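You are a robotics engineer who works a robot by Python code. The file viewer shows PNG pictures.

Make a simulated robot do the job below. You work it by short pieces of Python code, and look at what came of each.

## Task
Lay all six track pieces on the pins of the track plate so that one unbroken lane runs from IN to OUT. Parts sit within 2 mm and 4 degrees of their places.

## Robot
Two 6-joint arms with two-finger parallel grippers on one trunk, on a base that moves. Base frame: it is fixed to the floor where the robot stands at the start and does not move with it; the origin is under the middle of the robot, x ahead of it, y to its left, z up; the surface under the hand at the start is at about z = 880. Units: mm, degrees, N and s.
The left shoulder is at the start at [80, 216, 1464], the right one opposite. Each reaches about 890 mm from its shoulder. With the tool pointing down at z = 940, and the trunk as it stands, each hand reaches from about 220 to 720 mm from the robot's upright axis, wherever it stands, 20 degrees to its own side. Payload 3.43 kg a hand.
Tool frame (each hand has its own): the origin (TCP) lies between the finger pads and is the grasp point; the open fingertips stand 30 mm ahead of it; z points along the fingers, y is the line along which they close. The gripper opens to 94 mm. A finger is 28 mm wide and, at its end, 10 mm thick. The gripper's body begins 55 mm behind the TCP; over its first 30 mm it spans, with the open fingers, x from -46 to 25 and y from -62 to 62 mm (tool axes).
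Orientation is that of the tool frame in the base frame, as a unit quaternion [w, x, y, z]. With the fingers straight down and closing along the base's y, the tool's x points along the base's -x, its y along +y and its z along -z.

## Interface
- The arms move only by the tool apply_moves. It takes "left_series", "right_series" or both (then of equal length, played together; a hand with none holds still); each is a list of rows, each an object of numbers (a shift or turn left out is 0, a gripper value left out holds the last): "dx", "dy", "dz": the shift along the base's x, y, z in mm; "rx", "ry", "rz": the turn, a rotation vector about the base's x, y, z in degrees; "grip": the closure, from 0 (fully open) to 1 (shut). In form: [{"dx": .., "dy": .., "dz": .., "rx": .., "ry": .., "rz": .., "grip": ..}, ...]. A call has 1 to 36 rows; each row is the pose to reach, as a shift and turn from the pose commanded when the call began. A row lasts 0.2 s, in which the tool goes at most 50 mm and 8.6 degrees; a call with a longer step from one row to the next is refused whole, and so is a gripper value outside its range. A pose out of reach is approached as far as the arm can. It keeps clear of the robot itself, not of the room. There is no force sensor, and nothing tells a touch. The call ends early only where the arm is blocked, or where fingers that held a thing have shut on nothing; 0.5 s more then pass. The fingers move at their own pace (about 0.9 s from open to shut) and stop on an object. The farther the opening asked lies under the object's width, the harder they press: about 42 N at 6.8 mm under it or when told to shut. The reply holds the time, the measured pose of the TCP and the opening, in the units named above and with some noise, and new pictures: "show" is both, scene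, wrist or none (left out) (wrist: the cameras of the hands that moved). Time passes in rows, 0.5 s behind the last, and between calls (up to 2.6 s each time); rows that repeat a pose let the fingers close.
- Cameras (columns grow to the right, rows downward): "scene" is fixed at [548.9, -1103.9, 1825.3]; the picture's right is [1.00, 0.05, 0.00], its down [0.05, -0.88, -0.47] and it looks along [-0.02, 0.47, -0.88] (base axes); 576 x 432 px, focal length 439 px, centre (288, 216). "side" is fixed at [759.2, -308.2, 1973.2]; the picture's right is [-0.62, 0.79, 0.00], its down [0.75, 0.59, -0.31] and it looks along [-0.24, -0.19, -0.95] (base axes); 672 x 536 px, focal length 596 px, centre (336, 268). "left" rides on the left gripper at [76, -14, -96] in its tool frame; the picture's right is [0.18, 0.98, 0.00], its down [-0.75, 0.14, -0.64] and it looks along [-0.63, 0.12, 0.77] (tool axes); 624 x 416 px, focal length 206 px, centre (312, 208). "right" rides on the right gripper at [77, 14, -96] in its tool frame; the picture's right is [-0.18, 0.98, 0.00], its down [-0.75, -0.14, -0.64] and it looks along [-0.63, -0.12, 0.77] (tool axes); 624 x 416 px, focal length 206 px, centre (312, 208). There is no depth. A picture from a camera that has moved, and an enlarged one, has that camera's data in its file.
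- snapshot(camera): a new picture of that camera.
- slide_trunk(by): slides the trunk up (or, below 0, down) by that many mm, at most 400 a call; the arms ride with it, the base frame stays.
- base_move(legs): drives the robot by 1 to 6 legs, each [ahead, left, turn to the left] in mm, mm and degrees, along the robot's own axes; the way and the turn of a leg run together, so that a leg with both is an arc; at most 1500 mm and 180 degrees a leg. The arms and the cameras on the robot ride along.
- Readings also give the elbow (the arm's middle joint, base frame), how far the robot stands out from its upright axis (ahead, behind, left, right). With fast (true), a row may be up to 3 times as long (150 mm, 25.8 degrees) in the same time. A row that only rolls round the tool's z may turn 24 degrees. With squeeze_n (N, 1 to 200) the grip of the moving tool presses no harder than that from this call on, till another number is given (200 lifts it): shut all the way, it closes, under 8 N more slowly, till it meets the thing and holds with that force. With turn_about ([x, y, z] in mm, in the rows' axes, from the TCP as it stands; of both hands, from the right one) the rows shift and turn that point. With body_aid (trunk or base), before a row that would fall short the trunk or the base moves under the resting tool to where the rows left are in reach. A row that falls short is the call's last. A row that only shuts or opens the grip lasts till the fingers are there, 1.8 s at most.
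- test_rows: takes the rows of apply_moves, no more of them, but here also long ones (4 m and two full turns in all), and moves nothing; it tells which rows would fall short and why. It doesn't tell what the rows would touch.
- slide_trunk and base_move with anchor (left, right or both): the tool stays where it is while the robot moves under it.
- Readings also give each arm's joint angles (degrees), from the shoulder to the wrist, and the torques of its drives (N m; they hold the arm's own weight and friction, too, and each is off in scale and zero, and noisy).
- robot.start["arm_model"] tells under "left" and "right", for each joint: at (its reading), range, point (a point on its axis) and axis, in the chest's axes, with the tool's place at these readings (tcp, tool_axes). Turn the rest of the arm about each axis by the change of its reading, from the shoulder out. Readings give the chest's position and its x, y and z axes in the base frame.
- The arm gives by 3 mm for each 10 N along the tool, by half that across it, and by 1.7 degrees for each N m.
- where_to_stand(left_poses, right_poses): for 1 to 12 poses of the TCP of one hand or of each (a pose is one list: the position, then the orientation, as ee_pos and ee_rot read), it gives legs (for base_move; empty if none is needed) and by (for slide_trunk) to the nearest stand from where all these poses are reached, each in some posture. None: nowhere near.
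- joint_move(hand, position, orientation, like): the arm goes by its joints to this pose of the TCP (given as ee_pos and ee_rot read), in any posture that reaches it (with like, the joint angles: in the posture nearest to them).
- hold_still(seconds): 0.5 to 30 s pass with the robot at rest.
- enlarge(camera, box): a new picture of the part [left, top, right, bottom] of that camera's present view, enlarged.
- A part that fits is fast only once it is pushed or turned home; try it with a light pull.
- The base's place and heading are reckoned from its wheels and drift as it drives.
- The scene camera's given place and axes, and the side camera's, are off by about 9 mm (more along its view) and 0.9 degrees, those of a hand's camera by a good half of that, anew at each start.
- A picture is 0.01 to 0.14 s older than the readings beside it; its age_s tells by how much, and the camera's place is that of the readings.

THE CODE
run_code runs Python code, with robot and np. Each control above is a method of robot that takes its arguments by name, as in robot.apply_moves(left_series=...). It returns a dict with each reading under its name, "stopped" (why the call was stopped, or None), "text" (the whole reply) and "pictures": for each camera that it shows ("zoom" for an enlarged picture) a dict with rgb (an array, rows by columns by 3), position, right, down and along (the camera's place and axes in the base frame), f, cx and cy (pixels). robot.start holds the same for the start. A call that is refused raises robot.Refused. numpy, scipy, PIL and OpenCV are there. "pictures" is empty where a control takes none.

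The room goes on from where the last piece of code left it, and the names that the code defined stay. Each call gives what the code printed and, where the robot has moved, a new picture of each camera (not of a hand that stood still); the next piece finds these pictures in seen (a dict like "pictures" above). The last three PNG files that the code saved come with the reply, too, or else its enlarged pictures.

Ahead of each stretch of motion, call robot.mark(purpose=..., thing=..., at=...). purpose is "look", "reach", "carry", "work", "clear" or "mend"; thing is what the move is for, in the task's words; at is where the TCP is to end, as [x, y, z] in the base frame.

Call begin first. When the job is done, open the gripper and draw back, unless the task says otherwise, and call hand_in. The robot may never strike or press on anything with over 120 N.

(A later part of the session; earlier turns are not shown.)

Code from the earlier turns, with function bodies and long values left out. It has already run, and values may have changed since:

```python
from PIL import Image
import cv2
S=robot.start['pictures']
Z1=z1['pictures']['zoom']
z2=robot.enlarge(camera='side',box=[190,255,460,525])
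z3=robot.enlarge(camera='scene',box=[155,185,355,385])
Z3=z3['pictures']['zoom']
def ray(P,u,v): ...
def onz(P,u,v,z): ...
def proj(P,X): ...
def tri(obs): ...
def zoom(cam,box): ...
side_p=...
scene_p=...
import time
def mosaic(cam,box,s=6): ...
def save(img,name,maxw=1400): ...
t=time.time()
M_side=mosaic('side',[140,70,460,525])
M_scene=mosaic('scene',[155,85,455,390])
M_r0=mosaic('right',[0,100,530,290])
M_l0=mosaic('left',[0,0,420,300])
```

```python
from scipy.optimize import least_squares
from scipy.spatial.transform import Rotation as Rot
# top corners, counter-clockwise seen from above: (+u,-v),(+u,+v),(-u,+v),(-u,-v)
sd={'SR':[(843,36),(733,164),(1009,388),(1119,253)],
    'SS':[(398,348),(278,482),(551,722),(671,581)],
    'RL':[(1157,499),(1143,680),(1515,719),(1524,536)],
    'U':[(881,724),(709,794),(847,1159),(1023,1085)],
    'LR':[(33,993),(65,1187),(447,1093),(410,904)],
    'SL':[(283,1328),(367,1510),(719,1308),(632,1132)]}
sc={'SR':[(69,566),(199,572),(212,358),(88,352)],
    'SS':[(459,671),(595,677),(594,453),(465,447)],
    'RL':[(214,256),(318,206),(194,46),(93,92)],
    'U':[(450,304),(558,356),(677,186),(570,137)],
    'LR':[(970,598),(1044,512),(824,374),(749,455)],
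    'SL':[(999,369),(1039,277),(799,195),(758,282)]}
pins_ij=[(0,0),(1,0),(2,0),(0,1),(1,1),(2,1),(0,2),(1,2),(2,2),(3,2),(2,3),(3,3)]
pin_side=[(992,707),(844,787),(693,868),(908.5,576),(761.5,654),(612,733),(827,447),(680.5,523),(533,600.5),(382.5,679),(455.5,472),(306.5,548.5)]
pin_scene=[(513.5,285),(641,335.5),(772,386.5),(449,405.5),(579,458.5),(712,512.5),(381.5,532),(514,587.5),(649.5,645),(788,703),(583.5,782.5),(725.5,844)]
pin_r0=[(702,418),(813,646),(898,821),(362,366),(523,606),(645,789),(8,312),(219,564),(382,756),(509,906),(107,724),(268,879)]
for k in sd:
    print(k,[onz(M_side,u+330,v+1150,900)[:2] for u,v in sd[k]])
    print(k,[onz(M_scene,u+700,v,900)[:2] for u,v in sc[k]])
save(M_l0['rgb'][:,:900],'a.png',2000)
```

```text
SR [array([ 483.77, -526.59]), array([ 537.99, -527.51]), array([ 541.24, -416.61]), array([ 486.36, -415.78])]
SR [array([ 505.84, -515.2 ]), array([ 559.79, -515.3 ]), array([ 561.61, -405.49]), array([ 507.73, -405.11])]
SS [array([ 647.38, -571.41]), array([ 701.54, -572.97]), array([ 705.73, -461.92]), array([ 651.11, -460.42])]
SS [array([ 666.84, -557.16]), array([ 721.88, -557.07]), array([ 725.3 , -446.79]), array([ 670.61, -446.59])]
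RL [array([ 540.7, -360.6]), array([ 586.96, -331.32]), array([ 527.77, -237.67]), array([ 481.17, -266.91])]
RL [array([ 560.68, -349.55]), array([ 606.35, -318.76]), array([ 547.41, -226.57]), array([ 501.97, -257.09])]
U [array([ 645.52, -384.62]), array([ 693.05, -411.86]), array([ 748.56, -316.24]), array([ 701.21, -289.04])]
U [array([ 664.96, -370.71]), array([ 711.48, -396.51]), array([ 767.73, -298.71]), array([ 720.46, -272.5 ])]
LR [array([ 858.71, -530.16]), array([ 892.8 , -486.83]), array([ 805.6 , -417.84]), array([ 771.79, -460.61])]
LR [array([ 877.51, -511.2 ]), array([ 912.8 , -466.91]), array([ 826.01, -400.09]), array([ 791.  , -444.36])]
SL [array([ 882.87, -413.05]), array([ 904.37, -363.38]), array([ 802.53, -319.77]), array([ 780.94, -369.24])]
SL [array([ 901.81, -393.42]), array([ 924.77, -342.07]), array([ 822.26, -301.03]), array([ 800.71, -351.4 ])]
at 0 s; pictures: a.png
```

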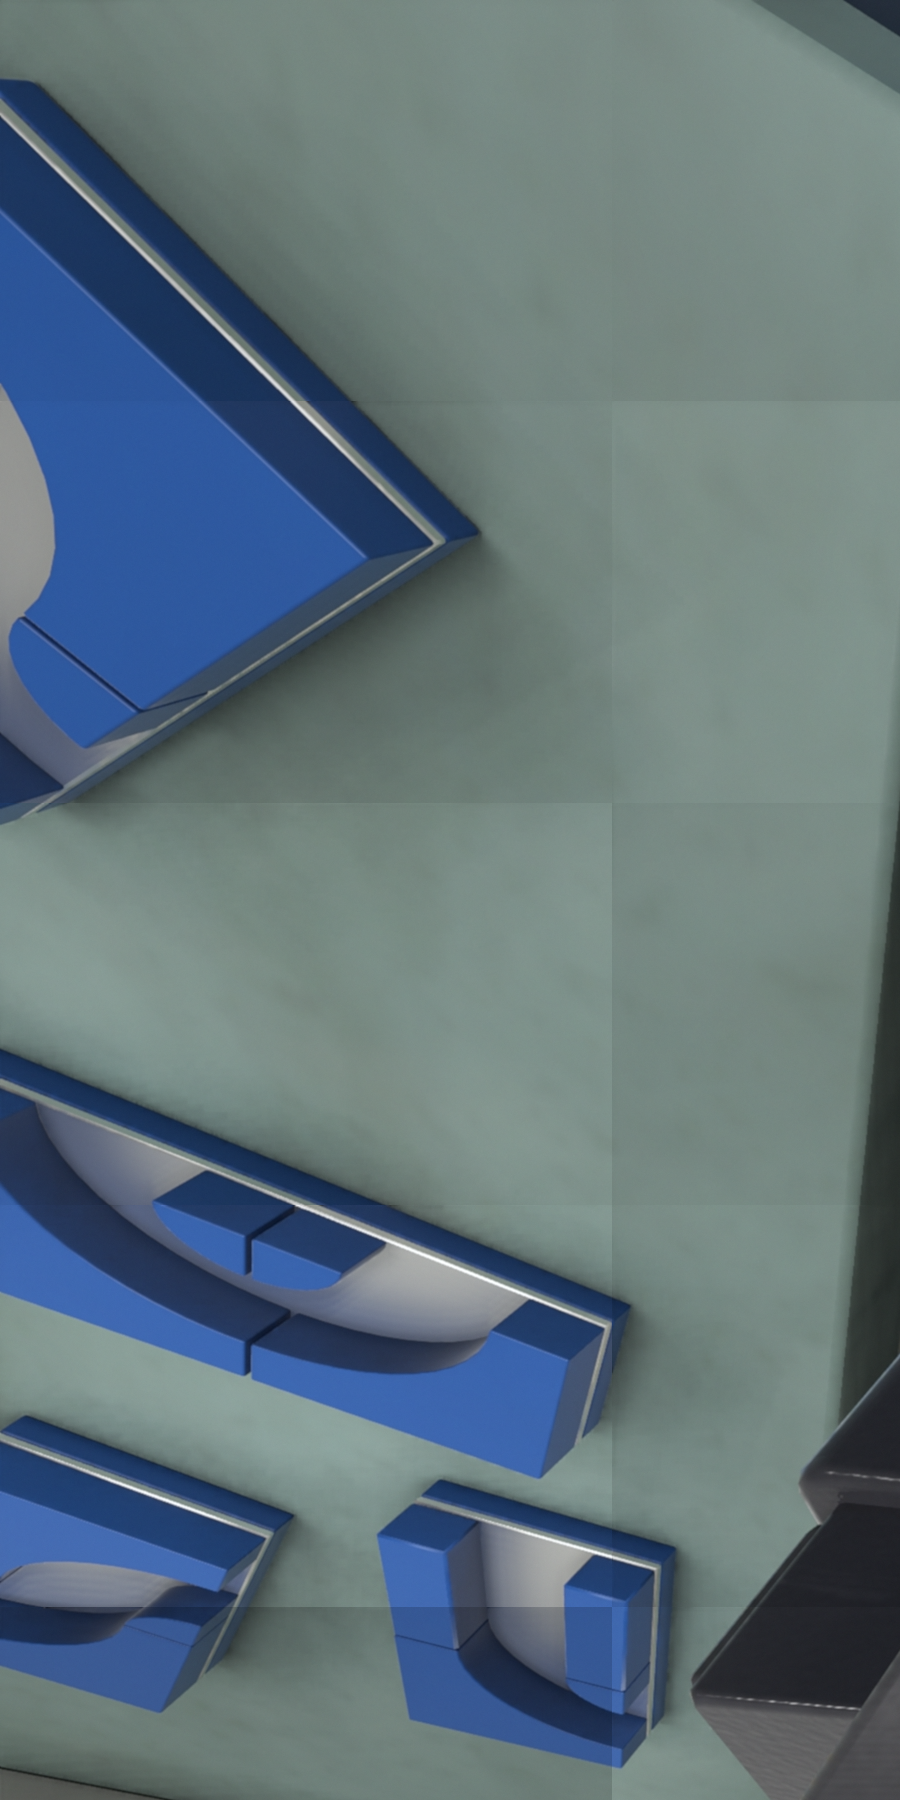

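```python
def Rcam(P):
    R=np.stack([P['right'],P['down'],P['along']],1); U,_,Vt=np.linalg.svd(R); return U@Vt
def corr(P,d):
    R=Rcam(P); Q=dict(P); R2=R@Rot.from_rotvec(np.radians(d[3:6])).as_matrix()
    Q.update(position=P['position']+R@d[:3],right=R2[:,0],down=R2[:,1],along=R2[:,2]); return Q
def Rz(a):
    a=np.radians(a); return np.array([[np.cos(a),-np.sin(a),0],[np.sin(a),np.cos(a),0],[0,0,1]])
CS=np.array([(1,-1),(1,1),(-1,1),(-1,-1)])
class Prob:
    def __init__(s): s.v={}; s.prior={}
    def add(s,k,val,sig=None,mu=None):
        s.v[k]=np.atleast_1d(np.array(val,float))
        if sig is not None: s.prior[k]=(s.v[k].copy() if mu is None else np.array(mu,float),np.array(sig,float))
    def solve(s,fn,keys=None,loss='soft_l1',**kw):
        keys=list(s.v) if keys is None else keys; idx=np.cumsum([0]+[len(s.v[k]) for k in keys])
        def un(x):
            v=dict(s.v); v.update({k:x[idx[i]:idx[i+1]] for i,k in enumerate(keys)}); return v
        def res(x):
            v=un(x); return np.concatenate([fn(v)]+[(v[k]-m)/sg for k,(m,sg) in s.prior.items() if k in keys])
        r=least_squares(res,np.concatenate([s.v[k] for k in keys]),loss=loss,f_scale=2.,x_scale=1.,**kw)
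        s.v=un(r.x); C=np.linalg.pinv(r.jac.T@r.jac); sd=np.sqrt(np.diag(C))
        s.sd={k:sd[idx[i]:idx[i+1]] for i,k in enumerate(keys)}; return r
B=Prob()
B.add('c_side',np.zeros(6),[7,7,12,.6,.6,.6]);B.add('c_scene',np.zeros(6),[7,7,12,.6,.6,.6])
B.add('c_right',np.zeros(6),[3.5,3.5,6,.35,.35,.35]);B.add('c_left',np.zeros(6),[3.5,3.5,6,.35,.35,.35])
B.add('zt',880,3);B.add('LWH',[111,55,20]);B.add('plate',[405,-668,-20.7]);B.add('pitch',56);B.add('hpin',15)
for k in sd:
    c=np.array([onz(M_side,u+330,v+1150,900)[:2] for u,v in sd[k]]); u=c[0]+c[1]-c[2]-c[3]
    B.add('p_'+k,[*(c.mean(0)+[10,7]),np.degrees(np.arctan2(u[1],u[0]))])
views={'side':M_side,'scene':M_scene,'r0':M_r0,'l0':M_l0}
obs=[]
for k in sd:
    for i in range(4):
        obs.append(('side',('c',k,i,1),np.array(sd[k][i])+[330,1150])); obs.append(('scene',('c',k,i,1),np.array(sc[k][i])+[700,0]))
for ij,a,b,c in zip(pins_ij,pin_side,pin_scene,pin_r0):
    obs+= [('side',('pin',*ij),np.array(a)),('scene',('pin',*ij),np.array(b)),('r0',('pin',*ij),np.array(c))]
for key,uv in [(('c','SR',0,1),(338,491)),(('c','SR',1,1),(401,657)),(('c','SR',2,1),(863,611)),(('c','SR',3,1),(861,430)),(('c','SR',0,0),(350,436)),(('c','SR',3,0),(847,376)),(('c','RL',3,1),(1668,305)),(('c','RL',2,1),(1739,467)),(('c','RL',3,0),(1605,253))]:
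    obs.append(('r0',key,np.array(uv)+[1300,200]))
for key,uv in [(('c','RL',2,1),(367,559)),(('c','RL',2,0),(482,533)),(('c','RL',3,0),(35,81)),(('c','U',3,1),(569,1360)),(('c','U',2,1),(541,1478)),(('c','U',3,0),(631,1305)),(('c','SL',3,1),(378,1533)),(('c','SL',3,0),(439,1479)),(('c','SL',2,1),(625,1602)),(('c','SL',2,0),(677,1547)),(('c','SL',0,1),(410,1719)),(('c','SL',1,1),(621,1768)),(('c','LR',1,1),(160,1713)),(('c','LR',2,0),(295,1516))]:
    obs.append(('l0',key,np.array(uv)))
def pt(v,key):
    if key[0]=='c':
        p=v['p_'+key[1]];L,W,H=v['LWH']
        return np.array([p[0],p[1],v['zt'][0]])+Rz(p[2])@np.array([CS[key[2]][0]*L/2,CS[key[2]][1]*W/2,H*key[3]])
    if key[0]=='pin':
        p=v['plate']; return np.array([p[0],p[1],v['zt'][0]])+Rz(p[2])@np.array([key[1]*v['pitch'][0],-key[2]*v['pitch'][0],v['hpin'][0]])
def fn(v):
    C={n:corr(P,v['c_'+P['cam']]) for n,P in views.items()}
    return np.concatenate([proj(C[n],pt(v,key))-uv for n,key,uv in obs])
r=B.solve(fn)
for k in B.v: print(k,B.v[k],B.sd[k])
e=fn(B.v).reshape(-1,2)
for n in views: print(n,np.sqrt(np.mean([e[i]**2 for i,o in enumerate(obs) if o[0]==n])))
print([(o[:2],e[i]) for i,o in enumerate(obs) if np.abs(e[i]).max()>2])
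```

```text
c_side [ -1.36 -81.09  27.99  -5.03   0.11  -0.5 ] [ 5.17  9.09 10.27  0.43  0.28  0.28]
c_scene [-31.34 433.01 193.73  21.48   4.2   -7.59] [ 7.76  9.73 10.9   0.28  0.26  0.24]
c_right [ 3.79 31.13  2.9   0.92 -0.51 -7.16] [3.59 3.62 3.6  0.2  0.23 0.3 ]
c_left [ 3.03 -0.03 -0.02  0.02 -0.02 -0.2 ] [3.52 3.13 3.3  0.09 0.2  0.23]
zt [880.13] [2.6]
LWH [111.14  54.5   18.47] [1.14 0.55 0.24]
plate [ 419.8  -642.23  -17.33] [4.49 4.99 0.31]
pitch [50.59] [0.55]
hpin [79.86] [2.49]
p_SR [ 527.47 -466.08  -87.9 ] [4.14 3.8  0.38]
p_SS [ 683.54 -507.59  -91.31] [4.74 4.22 0.34]
p_RL [ 539.24 -293.06  -56.47] [3.86 3.05 0.35]
p_U [ 702.06 -342.65 -119.42] [4.56 3.39 0.31]
p_LR [ 837.85 -464.75  -38.2 ] [5.61 4.23 0.31]
p_SL [ 848.27 -357.33  -22.86] [5.52 3.75 0.3 ]
side 8.621182836263069
scene 51.045458256192134
r0 26.688163998086743
l0 1.375011444452896
[(('side', ('c', 'SR', 0, 1)), array([-31.  ,   2.98])), (('scene', ('c', 'SR', 0, 1)), array([   0.16, -169.5 ])), (('side', ('c', 'SR', 1, 1)), array([-27.88,  14.6 ])), (('scene', ('c', 'SR', 1, 1)), array([   8.39, -153.39])), (('side', ('c', 'SR', 2, 1)), array([-9.31,  7.36])), (('scene', ('c', 'SR', 2, 1)), array([  6.4 , -81.74])), (('side', ('c', 'SR', 3, 1)), array([-13.72,  -1.14])), (('scene', ('c', 'SR', 3, 1)), array([  2.71, -96.4 ])), (('side', ('c', 'SS', 0, 1)), array([-6.54, -5.15])), (('scene', ('c', 'SS', 0, 1)), array([  -4.18, -147.  ])), (('side', ('c', 'SS', 1, 1)), array([-7.81, -0.58])), (('scene', ('c', 'SS', 1, 1)), array([   1.74, -125.57])), (('side', ('c', 'SS', 2, 1)), array([-0.56,  2.68])), (('scene', ('c', 'SS', 2, 1)), array([ -0.51, -55.68])), (('scene', ('c', 'SS', 3, 1)), array([ -2.31, -74.89])), (('side', ('c', 'RL', 0, 1)), array([-1.17, -2.83])), (('scene', ('c', 'RL',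 0, 1)), array([  1.57, -44.02])), (('scene', ('c', 'RL', 1, 1)), array([ 2.82, -7.9 ])), (('side', ('c', 'RL', 2, 1)), array([ 3.37, -4.11])), (('scene', ('c', 'RL', 2, 1)), array([ 7.93, 36.87])), (('side', ('c', 'RL', 3, 1)), array([ 3.11, -5.97])), (('scene', ('c', 'RL', 3, 1)), array([7.44, 1.77])), (('side', ('c', 'U', 0, 1)), array([-2.42, -1.75])), (('scene', ('c', 'U', 0, 1)), array([ -1.52, -23.6 ])), (('side', ('c', 'U', 1, 1)), array([-2.64, -1.39])), (('scene', ('c', 'U', 1, 1)), array([  0.21, -24.45])), (('scene', ('c', 'U', 2, 1)), array([-4.93, 57.96])), (('scene', ('c', 'U', 3, 1)), array([-2.83, 60.39])), (('scene', ('c', 'LR', 0, 1)), array([ 13.64, -39.55])), (('scene', ('c', 'LR', 1, 1)), array([6.26, 0.21])), (('scene', ('c', 'LR', 2, 1)), array([-3.67, 10.33])), (('scene', ('c', 'LR', 3, 1)), array([  0.92, -30.52])), (('scene', ('c', 'SL', 0, 1)), array([ 0.58, 41.82])), (('side', ('c', 'SL', 1, 1)), array([ 2.72, -1.75])), (('scene', ('c', 'SL', 1, 1)), array([-9.27, 81.53])), (('scene', ('c', 'SL', 2, 1)), array([-7.62, 73.71])), (('scene', ('c', 'SL', 3, 1)), array([-3.87, 34.55])), (('side', ('pin', 0, 0)), array([ 10.7 , -16.54])), (('scene', ('pin', 0, 0)), array([ -1.58, 101.58])), (('r0', ('pin', 0, 0)), array([ 2.17, 24.57])), (('side', ('pin', 1, 0)), array([16.82, -7.36])), (('scene', ('pin', 1, 0)), array([  4.39, 100.31])), (('r0', ('pin', 1, 0)), array([-0.64, 34.93])), (('side', ('pin', 2, 0)), array([24.18,  1.93])), (('scene', ('pin', 2, 0)), array([10.27, 99.79])), (('r0', ('pin', 2, 0)), array([-4.25, 39.25])), (('side', ('pin', 0, 1)), array([  2.27, -16.47])), (('scene', ('pin', 0, 1)), array([-11.28,  50.8 ])), (('r0', ('pin', 0, 1)), array([0.52, 3.18])), (('side', ('pin', 1, 1)), array([ 8.06, -6.87])), (('scene', ('pin',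 1, 1)), array([-2.98, 50.08])), (('r0', ('pin', 1, 1)), array([-1.74, 15.51])), (('side', ('pin', 2, 1)), array([14.62,  2.81])), (('scene', ('pin', 2, 1)), array([ 6.02, 49.77])), (('r0', ('pin', 2, 1)), array([-4.81, 21.56])), (('side', ('pin', 0, 2)), array([ -6.58, -16.16])), (('scene', ('pin', 0, 2)), array([-24.66,   0.28])), (('r0', ('pin', 0, 2)), array([  1.12, -18.74])), (('side', ('pin', 1, 2)), array([-0.62, -6.09])), (('scene', ('pin', 1, 2)), array([-13.66,   0.49])), (('r0', ('pin', 1, 2)), array([ 2.61, -3.66])), (('side', ('pin', 2, 2)), array([4.64, 3.53])), (('r0', ('pin', 2, 2)), array([-1.88,  3.59])), (('side', ('pin', 3, 2)), array([11.15, 13.21])), (('scene', ('pin', 3, 2)), array([11.51,  1.15])), (('r0', ('pin', 3, 2)), array([-6.1 ,  7.92])), (('side', ('pin', 2, 3)), array([-5.32,  2.52])), (('scene', ('pin', 2, 3)), array([-12.65, -46.2 ])), (('r0', ('pin', 2, 3)), array([  6.28, -16.71])), (('side', ('pin', 3, 3)), array([ 0.42, 12.65])), (('scene', ('pin', 3, 3)), array([  3.34, -44.57])), (('r0', ('pin', 3, 3)), array([-0.1 , -9.63])), (('r0', ('c', 'SR', 0, 1)), array([  8.88, -81.73])), (('r0', ('c', 'SR', 1, 1)), array([ -1.08, -73.98])), (('r0', ('c', 'SR', 2, 1)), array([ -9.47, -43.85])), (('r0', ('c', 'SR', 3, 1)), array([ -5.57, -49.72])), (('r0', ('c', 'SR', 0, 0)), array([ 14.68, -73.99])), (('r0', ('c', 'SR', 3, 0)), array([  0.75, -44.32])), (('r0', ('c', 'RL', 2, 1)), array([-8.37, 17.99])), (('r0', ('c', 'RL', 3, 0)), array([9.05, 1.8 ])), (('l0', ('c', 'RL', 3, 0)), array([-1.1 ,  3.76])), (('l0', ('c', 'LR', 1, 1)), array([-2.14, -2.12])), (('l0', ('c', 'LR', 2, 0)), array([ 0.45, -2.7 ]))]
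at 0 s; pictures: none, as the robot has not moved
```

```python
obs=[(n,key,uv+[0,600]) if (n=='scene' and key[0]=='pin') else (n,key,uv) for n,key,uv in obs]
for k in('c_side','c_scene','c_right','c_left'): B.v[k]=np.zeros(6)
B.v['plate']=np.array([405,-668,-20.7]);B.v['pitch']=np.array([56.]);B.v['hpin']=np.array([15.])
r=B.solve(fn,loss='linear');r=B.solve(fn)
for k in B.v: print(k,B.v[k],B.sd[k])
e=fn(B.v).reshape(-1,2)
for n in views: print(n,np.sqrt(np.mean([e[i]**2 for i,o in enumerate(obs) if o[0]==n])))
print([(o[:2],e[i]) for i,o in enumerate(obs) if np.abs(e[i]).max()>2][:20])
```

```text
c_side [ 3.26 -1.57  4.73 -0.31 -0.06 -0.13] [3.69 3.25 6.51 0.11 0.15 0.22]
c_scene [  2.09  -3.94 -13.33  -0.57  -1.22   0.85] [4.12 3.46 7.39 0.09 0.13 0.2 ]
c_right [-0.2   1.34  3.72 -0.15 -0.52 -0.73] [2.53 2.23 2.81 0.08 0.15 0.17]
c_left [ 0.06 -1.73 -0.28 -0.03 -0.28  0.18] [2.83 2.45 2.87 0.07 0.16 0.18]
zt [880.02] [2.36]
LWH [110.51  54.47  18.46] [0.7  0.35 0.17]
plate [ 392.74 -672.18  -20.83] [2.98 3.28 0.23]
pitch [55.88] [0.36]
hpin [16.73] [0.37]
p_SR [ 514.04 -467.59  -91.19] [2.77 2.53 0.24]
p_SS [ 677.57 -512.23  -91.83] [3.12 2.81 0.25]
p_RL [ 535.3  -295.69  -57.61] [2.77 2.32 0.24]
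p_U [ 697.72 -346.37 -119.98] [3.14 2.51 0.24]
p_LR [ 832.84 -469.28  -38.39] [3.67 2.95 0.24]
p_SL [ 843.04 -361.99  -23.26] [3.69 2.79 0.24]
side 0.5701787834868479
scene 0.6775159128254011
r0 0.8307365013530916
l0 0.7862061106020247
[(('scene', ('c', 'LR', 0, 1)), array([ 2.44, -0.18])), (('r0', ('pin', 0, 2)), array([-2.85, -1.36]))]
at 0 s; pictures: none, as the robot has not moved
```

```python
C={n:corr(P,B.v['c_'+P['cam']]) for n,P in views.items()}
def toplate(X):
    p=B.v['plate']; return Rz(-p[2])@(np.array(X)-[p[0],p[1],B.v['zt'][0]])
def topiece(k,X):
    p=B.v['p_'+k]; return Rz(-p[2])@(np.array(X)-[p[0],p[1],B.v['zt'][0]])
def T(name,a,b,c=None):
    o=[(C['side'],*a),(C['scene'],b[0],b[1]+600)]+([(C['r0'],*c)] if c else [])
    X,e=tri(o); print(name,toplate(X),np.round(e,2))
T('screw1',(1233,880),(533,72),(1198,307))
T('screw2',(573.5,1244),(1080.5,277.5))
T('screw3',(714.5,82),(101,856.5))
T('screw4',(90,394),(713.5,1138))
T('blankA s1',(449,792),(842,577.5),(702,945))
T('blankA s2',(545.5,958),(911,421.5))
T('blankB s1',(760,306),(295,654))
T('blankB s2',(584.5,396),(458,725))
T('IN top c',(1108,718),(481,188),(759,343))
T('IN top c',(1194,851),(543,76),(1108,402))
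T('IN top c',(961,797),(603,230),(871,601))
T('IN top c',(1043,933),(663,121),(1168,642))
T('OUT top c',(485,350),(477,817))
T('OUT top c',(263,299),(545,1019))
# vertical edges from r0
def zon(P,u,v,xy):
    o,d=ray(P,u,v); t=(np.array(xy)-o[:2])@d[:2]/(d[:2]@d[:2]); return o+t*d
X=tri([(C['side'],1108,718),(C['scene'],481,788),(C['r0'],759,343)])[0]
for uv in[(759,343),(806,313),(809,311),(833,294)]: print(toplate(zon(C['r0'],*uv,X[:2])))
X=pt(B.v,('c','SR',3,1))
for uv in[(861,430),(852,401),(851,394),(847,376)]: print(topiece('SR',zon(C['r0'],uv[0]+1300,uv[1]+200,X[:2])))
zt=B.v['zt'][0];H=B.v['LWH'][2]
for uv in[(367,382),(309,448),(583,686),(640,617)]: print(topiece('SS',onz(C['side'],uv[0]+330,uv[1]+1150,zt+H)))
a=cv2.resize(M_r0['rgb'][320:400,330:420],None,fx=8,fy=8,interpolation=cv2.INTER_CUBIC)
save(np.clip(255*(a/255.)**0.6,0,255).astype(np.uint8),'a.png')
save(M_l0['rgb'][800:1700,800:2520],'b.png',2000)
P=zoom('scene',[185,70,295,165]);save(cv2.resize(P['rgb'],None,fx=2,fy=2,interpolation=cv2.INTER_CUBIC),'c.png')
```

```text
screw1 [-37.31  91.77  12.8 ] [0.02 0.01 0.01]
screw2 [204.44  91.8   13.45] [0.05 0.05]
screw3 [ -36.87 -259.81   13.36] [0.01 0.01]
screw4 [ 204.78 -259.43   13.74] [0.18 0.18]
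blankA s1 [167.61 -61.73  21.77] [0.08 0.23 0.16]
blankA s2 [167.55   5.74  22.35] [0.01 0.01]
blankB s1 [  -5.72 -167.86   22.1 ] [0.02 0.02]
blankB s2 [  61.73 -167.82   22.05] [0.01 0.01]
IN top c [-27.23  28.31  29.96] [0.61 0.48 0.21]
IN top c [-26.95  83.21  30.91] [0.66 0.7  0.11]
IN top c [26.75 29.22 31.35] [0.62 0.47 0.41]
IN top c [27.54 83.   30.4 ] [0.57 0.5  0.46]
OUT top c [  84.01 -196.16   28.86] [0.79 0.79]
OUT top c [ 138.69 -249.16   33.46] [0.31 0.31]
[-27.12  28.39  30.18]
[-27.07  28.43  18.85]
[-27.07  28.43  18.08]
[-27.2   28.33  11.59]
[-55.36 -27.25  18.14]
[-55.07 -27.2    8.41]
[-55.23 -27.23   6.07]
[-55.36 -27.25  -0.21]
[ 55.48 -13.07  18.46]
[55.1  13.3  18.46]
[-55.77  13.3   18.46]
[-55.2  -13.02  18.46]
at 0 s; pictures: a.png, b.png, c.png
```

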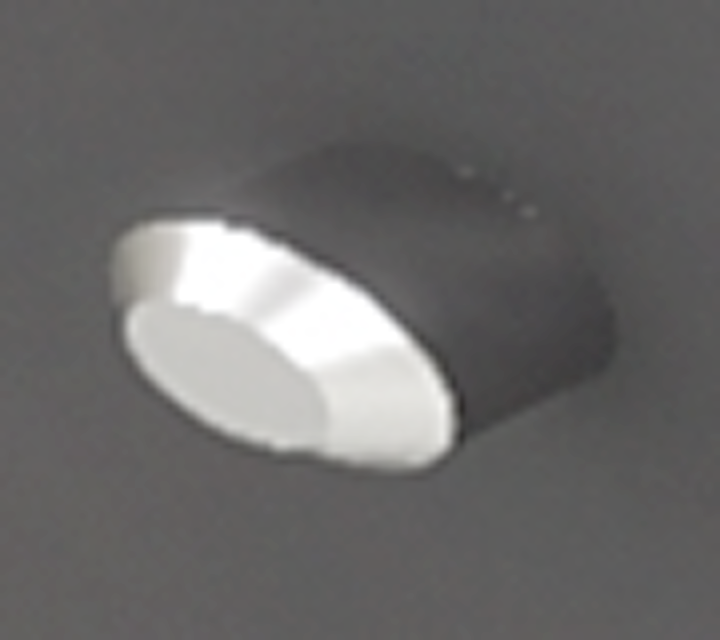

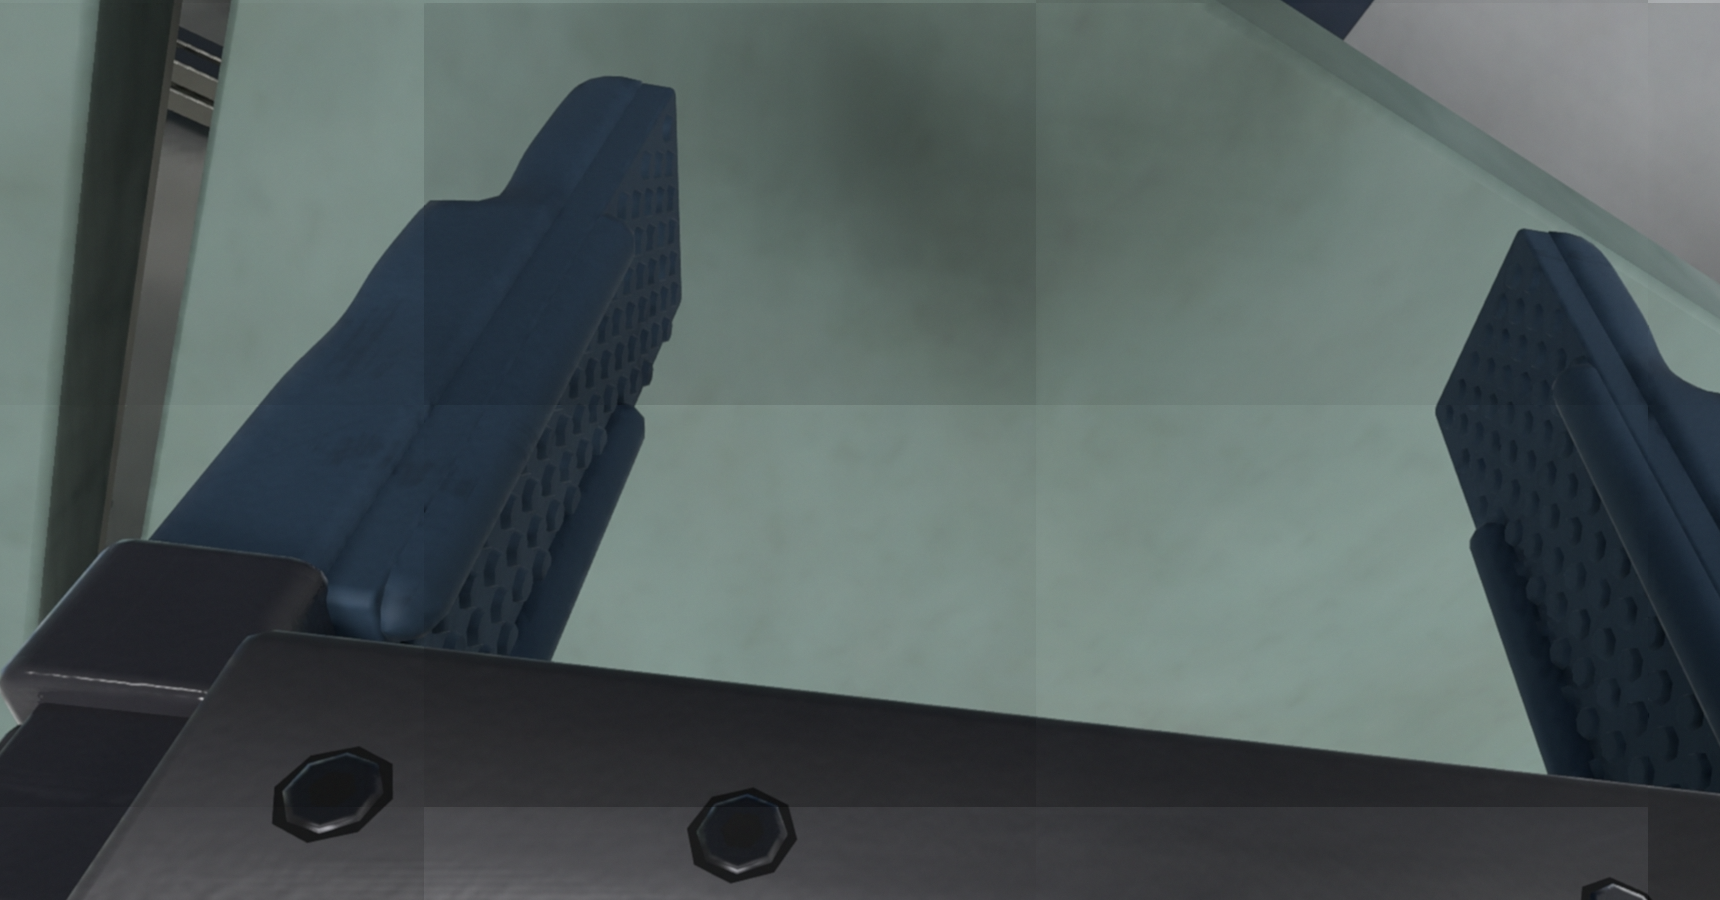

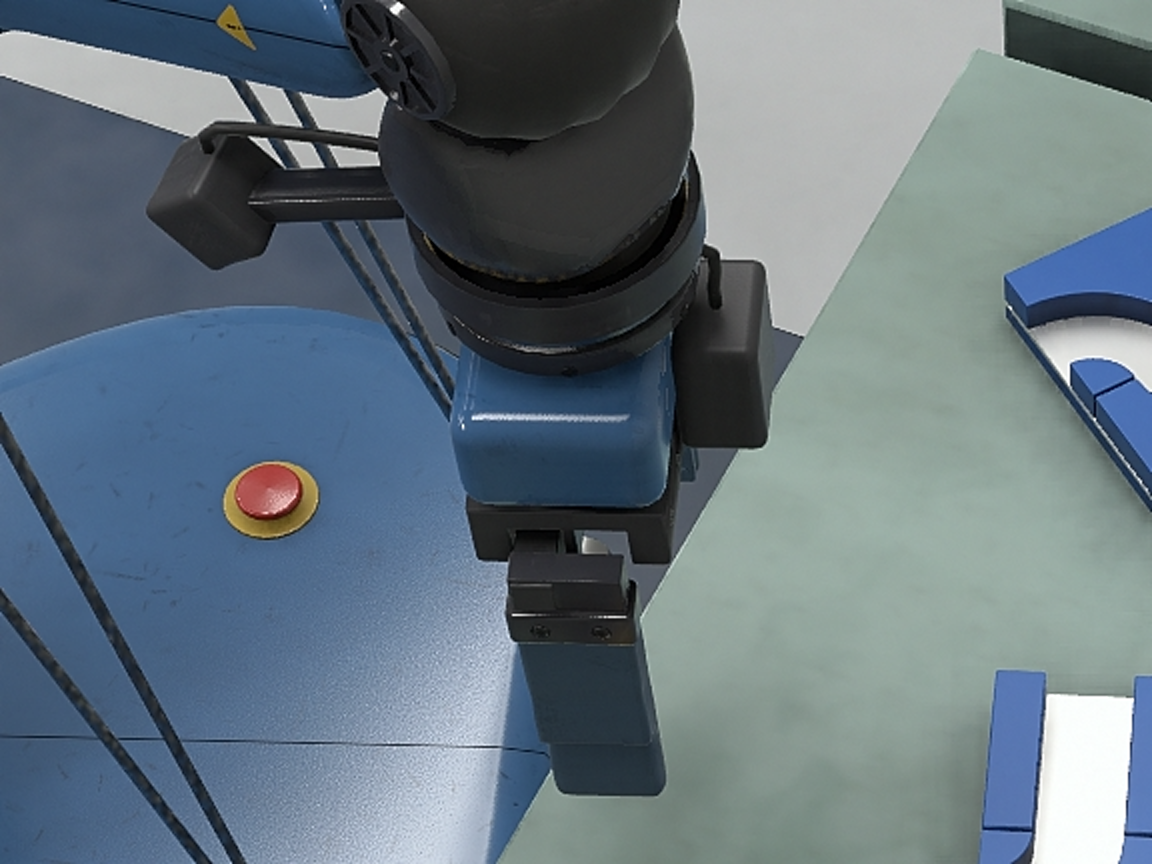

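```python
AM=robot.start['arm_model']
def fk(hand,q):
    m=AM[hand]; R=np.eye(3);t=np.zeros(3);pts=[]
    for i in range(7):
        a=np.array(m['axis'][i]);p=np.array(m['point'][i]);pts.append(R@p+t)
        Ri=Rot.from_rotvec(a*np.radians(q[i]-m['at'][i])).as_matrix()
        t=t+R@(p-Ri@p);R=R@Ri
    return R@np.array(m['tcp'])+t,R@np.array(m['tool_axes']).T,np.array(pts)
R0=np.diag([-1.,1,-1])
def ik(hand,p,R,q0=None):
    q0=np.array(AM[hand]['at'] if q0 is None else q0,float)
    def f(q):
        a,b,_=fk(hand,q); return np.r_[a-p,200*Rot.from_matrix(b@R.T).as_rotvec(),q[2]]
    r=least_squares(f,q0); return r.x,np.linalg.norm(r.fun)
for z in(912,935,980):
    for d in(180,220,260,300,350,400,500,550,580):
        q,e=ik('right',np.array([79.7+d,-215.5,z-1464]),R0); print(z,d,q,round(e,1))
Cs=corr(S['side'],B.v['c_side']);Cc=corr(S['scene'],B.v['c_scene'])
print('table edge',[onz(Cs,*uv,880) for uv in[(245,0),(502,386),(510,396),(604,535)]],[onz(Cc,*uv,880) for uv in[(75,431),(287,76)]])
print('sign',[onz(Cc,*uv,880) for uv in[(407,103),(478,123)]])
print('base',[onz(Cs,*uv,150) for uv in[(470,300),(480,345),(530,390),(580,420),(640,410),(520,245),(580,230)]])
print('legs',[onz(corr(S['right'],B.v['c_right']),*uv,0) for uv in[(372,80),(105,18),(600,135)]],[onz(corr(S['left'],B.v['c_left']),*uv,0) for uv in[(268,45),(288,60),(453,177)]])
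P=zoom('scene',[60,0,330,230]);save(cv2.resize(P['rgb'],None,fx=2,fy=2,interpolation=cv2.INTER_CUBIC),'a.png')
P=zoom('scene',[340,0,576,177]);save(cv2.resize(P['rgb'],None,fx=2,fy=2,interpolation=cv2.INTER_CUBIC),'b.png')
P=zoom('right',[0,0,624,200]);save(cv2.resize(P['rgb'],None,fx=2,fy=2,interpolation=cv2.INTER_CUBIC),'c.png')
```

```text
912 180 [ -0.01 -28.36   0.   123.07   0.01 -94.74   0.01] 0.0
912 220 [ -0.01 -21.72   0.   118.92   0.01 -97.22   0.01] 0.0
912 260 [ -0.01 -15.23   0.   114.05   0.01 -98.84   0.01] 0.0
912 300 [ -0.01  -8.87   0.   108.48   0.01 -99.62   0.01] 0.0
912 350 [ -0.01  -1.01   0.   100.47   0.01 -99.48   0.01] 0.0
912 400 [ -0.01   6.91  -0.    91.17   0.01 -98.1    0.01] 0.0
912 500 [ -0.01  24.11   0.    66.86   0.01 -90.98   0.  ] 0.0
912 550 [ -0.01  35.05  -0.    48.6    0.01 -83.66   0.  ] 0.0
912 580 [ -0.01  45.04  -0.    30.06   0.01 -75.11   0.  ] 0.0
935 180 [ -0.01 -28.35  -0.   127.19   0.01 -98.86   0.01] 0.0
935 220 [  -0.01  -21.54   -0.    122.93    0.01 -101.4     0.01] 0.0
935 260 [  -0.01  -14.96    0.    117.96    0.01 -103.02    0.01] 0.0
935 300 [  -0.01   -8.55    0.    112.31    0.01 -103.78    0.01] 0.0
935 350 [  -0.01   -0.7    -0.    104.27    0.01 -103.59    0.01] 0.0
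935 400 [  -0.01    7.13   -0.     95.02    0.01 -102.17    0.01] 0.0
935 500 [ -0.01  23.84   0.    71.41   0.01 -95.26   0.  ] 0.0
935 550 [ -0.01  34.    -0.    54.62   0.01 -88.64   0.  ] 0.0
935 580 [ -0.01  42.11  -0.    39.98   0.01 -82.11   0.  ] 0.0
980 180 [  -0.01  -27.44    0.    134.8     0.01 -107.38    0.01] 0.0
980 220 [  -0.01  -20.33    0.    130.25    0.01 -109.94    0.01] 0.0
980 260 [  -0.01  -13.58    0.    125.03    0.01 -111.47    0.01] 0.0
980 300 [  -0.01   -7.13   -0.    119.18    0.01 -112.07    0.01] 0.0
980 350 [  -0.01    0.65   -0.    110.98    0.01 -111.65    0.01] 0.0
980 400 [  -0.01    8.3     0.    101.72    0.01 -110.04    0.01] 0.0
980 500 [  -0.01   24.2    -0.     78.93    0.01 -103.14    0.  ] 0.0
980 550 [ -0.01  33.37  -0.    63.8    0.01 -97.19   0.  ] 0.0
980 580 [ -0.01  39.99  -0.    52.08   0.01 -92.09   0.  ] 0.0
table edge [array([  113.43, -1076.57,   880.  ]), array([ 470.33, -151.54,  880.  ]), array([ 476.24, -130.47,  880.  ]), array([570.49, 119.26, 880.  ])] [array([  103.38, -1109.72,   880.  ]), array([ 476.43, -154.4 ,  880.  ])]
sign [array([ 818.  , -248.01,  880.  ]), array([1003.95, -313.44,  880.  ])]
base [array([ 118.53, -274.26,  150.  ]), array([ 217.5, -169.1,  150. ]), array([237.31,  25.49, 150.  ]), array([219.38, 189.04, 150.  ]), array([ 83.64, 313.81, 150.  ]), array([-134.33, -251.67,  150.  ]), array([-300.06, -126.48,  150.  ])]
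legs [array([ 524.64, -214.35,    0.  ]), array([  121.61, -1247.54,     0.  ]), array([991.01, 957.1 ,   0.  ])] [array([ 518.24, -207.8 ,    0.  ]), array([ 554.05, -120.32,    0.  ]), array([955.6 , 939.41,   0.  ])]
at 0 s; pictures: a.png, b.png, c.png
```

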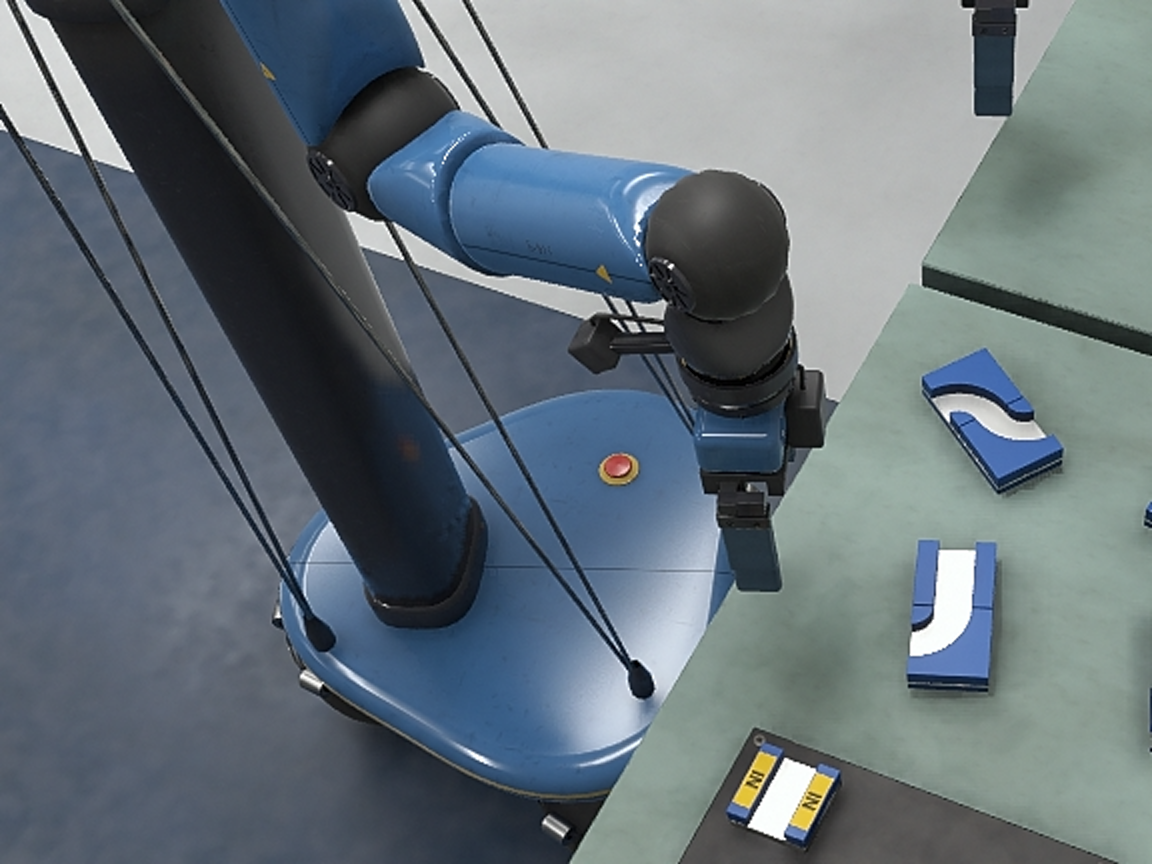

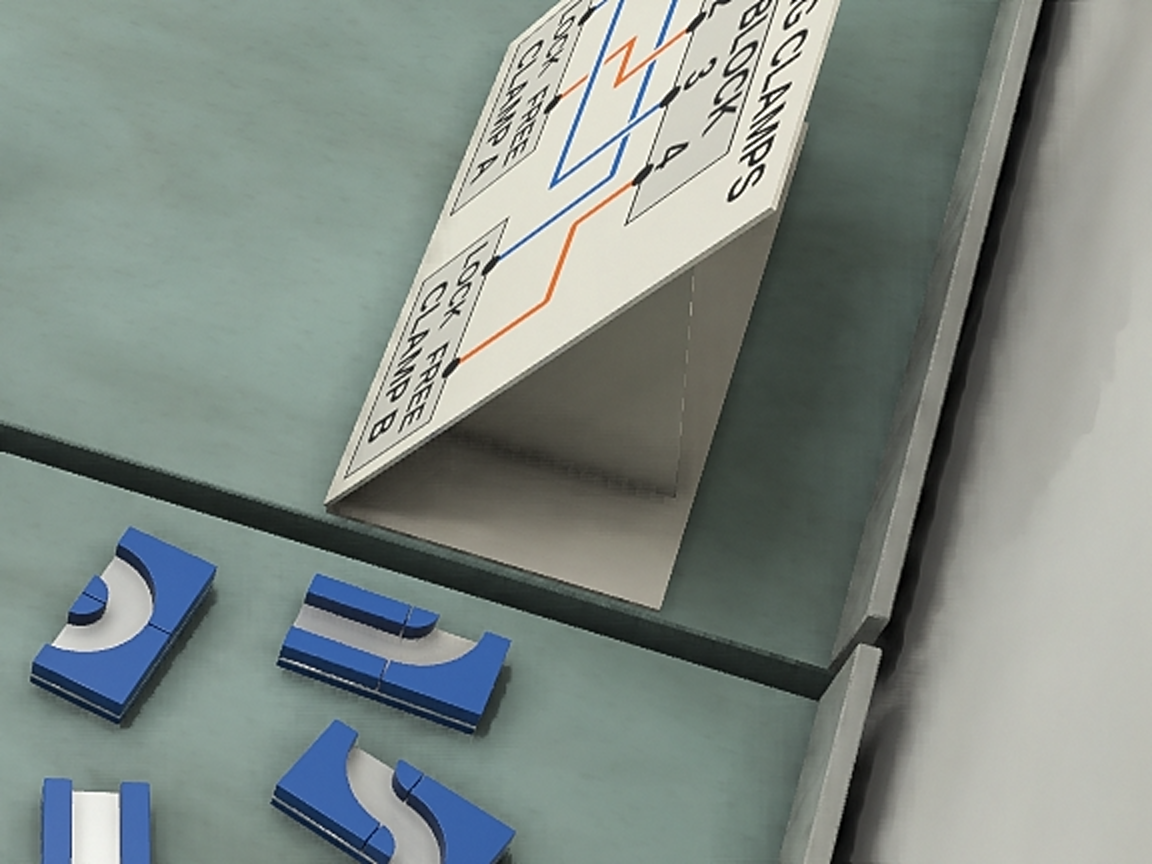

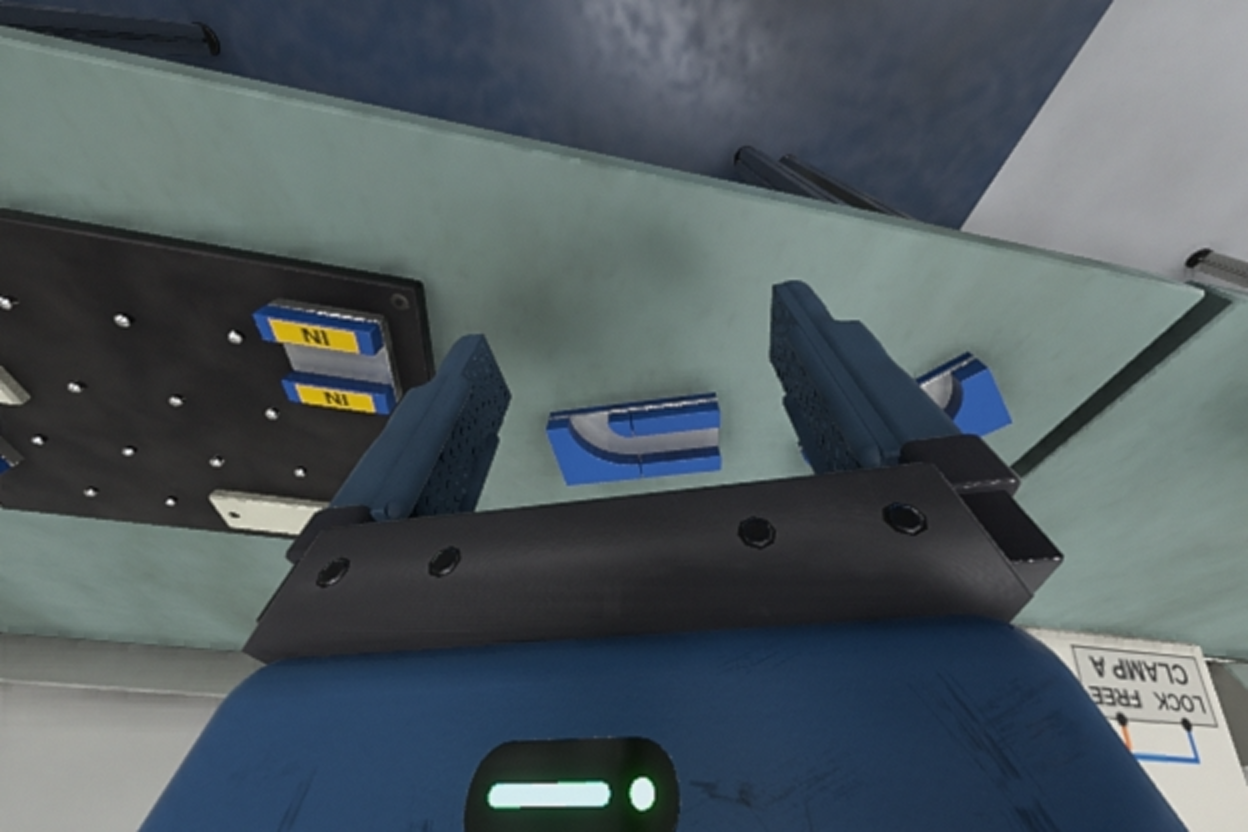

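```python
def quatR(q): return Rot.from_quat([q[1],q[2],q[3],q[0]]).as_matrix()
st=robot.start
Rt=quatR(st['right_ee_rot']);pt0=np.array(st['right_ee_pos'])
print('cam in tool',Rt.T@(S['right']['position']-pt0));print(np.round(Rt.T@Rcam(S['right']),4).tolist())
for P in (M_r0,C['r0']):
    print([Rt.T@(onz(P,u+1300,v+200,pt0[2]-30)-pt0) for u,v in[(150,200),(236,390),(1016,53),(1006,276)]])
Rl=quatR(st['left_ee_rot']);pl0=np.array(st['left_ee_pos'])
for P in (M_l0,C['l0']):
    print([Rl.T@(onz(P,u+800,v+800,pl0[2]-30)-pl0) for u,v in[(676,87),(682,300),(1520,228),(1435,411)]])
# grasp point in piece frame, target cell centre (col,row), piece angle in plate frame
G={'SS':((0,0),(0,.5),-90),'U':((0,19),(.5,2),180),'SR':((-15,-20.25),(1,.5),90),'RL':((18,0),(2.5,3),0),'LR':((-8,20),(2.5,2),0),'SL':((-15,-20.25),(2,.5),90)}
def seat(k,v=None):
    v=B.v if v is None else v
    p=v['plate'];c=np.array([p[0],p[1],0])+Rz(p[2])@np.array([G[k][1][0]*56,-G[k][1][1]*56,0]); return np.array([c[0],c[1],p[2]+G[k][2]])
def gxy(k,p): return p[:2]+(Rz(p[2])@np.array([*G[k][0],0]))[:2]
pts=np.array([gxy(k,B.v['p_'+k]) for k in G]+[gxy(k,seat(k)) for k in G]);print(pts.T)
for bx,by,h in[(170,-240,15),(160,-260,15),(150,-265,18),(175,-255,12),(155,-280,18)]:
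    sh=np.array([bx,by])+(Rz(h)@[80,-216,0])[:2]; d=pts-sh
    lh=np.array([bx,by])+(Rz(h)@[531,-17,0])[:2]
    leg=Rz(-h)@[520-bx,-210-by,0]
    print((bx,by,h),'r',np.round(np.linalg.norm(d,axis=1)),'q1max',np.round((h-np.degrees(np.arctan2(d[:,1],d[:,0]))).max()),'left',lh,np.linalg.norm(pts-lh,axis=1).min().round(),'leg',leg[:2],'edge',496-(bx*.934-by*.356))
```

```text
cam in tool [ 77.43  15.75 -96.2 ]
[[-0.1841, -0.7526, -0.6322], [0.9829, -0.1416, -0.1177], [-0.001, -0.643, 0.7658]]
[array([ 18.38, -44.09,  30.  ]), array([ -9.28, -44.13,  30.  ]), array([17.85, 52.13, 30.  ]), array([-10.01,  52.12,  30.  ])]
[array([ 15.36, -46.07,  30.  ]), array([-12.05, -46.01,  30.  ]), array([15.9 , 48.91, 30.  ]), array([-11.4 ,  49.01,  30.  ])]
[array([ 14.16, -45.38,  29.88]), array([-13.42, -45.16,  29.94]), array([14.63, 50.84, 30.07]), array([-12.89,  51.11,  30.13])]
[array([ 16.1 , -45.95,  29.88]), array([-11.32, -45.9 ,  29.93]), array([16.12, 49.6 , 30.07]), array([-11.21,  49.72,  30.12])]
[[ 677.57  714.18  494.11  544.94  838.99  821.26  382.78  372.32  448.71  480.67  483.39  501.05]
 [-512.23 -355.86 -452.17 -310.89 -448.64 -374.67 -698.35 -804.57 -739.48 -885.38 -805.11 -759.4 ]]
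(170, -240, 15) r [384. 417. 192. 269. 536. 521. 282. 383. 344. 491. 418. 386.] q1max 95.0 left [ 687.31 -118.99] 238.0 leg [345.84 -61.61] edge 251.78
(160, -260, 15) r [390. 431. 201. 287. 546. 533. 266. 365. 330. 476. 405. 374.] q1max 92.0 left [ 677.31 -138.99] 217.0 leg [360.67 -44.88] edge 254.0
(150, -265, 18) r [390. 431. 201. 286. 546. 533. 268. 368. 333. 478. 407. 377.] q1max 96.0 left [ 660.26 -117.08] 226.0 leg [368.89 -62.03] edge 261.56
(175, -255, 12) r [385. 426. 196. 283. 541. 528. 263. 363. 327. 472. 401. 370.] q1max 90.0 left [ 697.93 -161.23] 195.0 leg [346.82 -27.71] edge 241.76999999999998
(155, -280, 18) r [383. 429. 196. 289. 541. 530. 252. 352. 317. 462. 391. 361.] q1max 96.0 left [ 665.26 -132.08] 216.0 leg [368.77 -46.22] edge 251.55
at 0 s; pictures: none, as the robot has not moved
```

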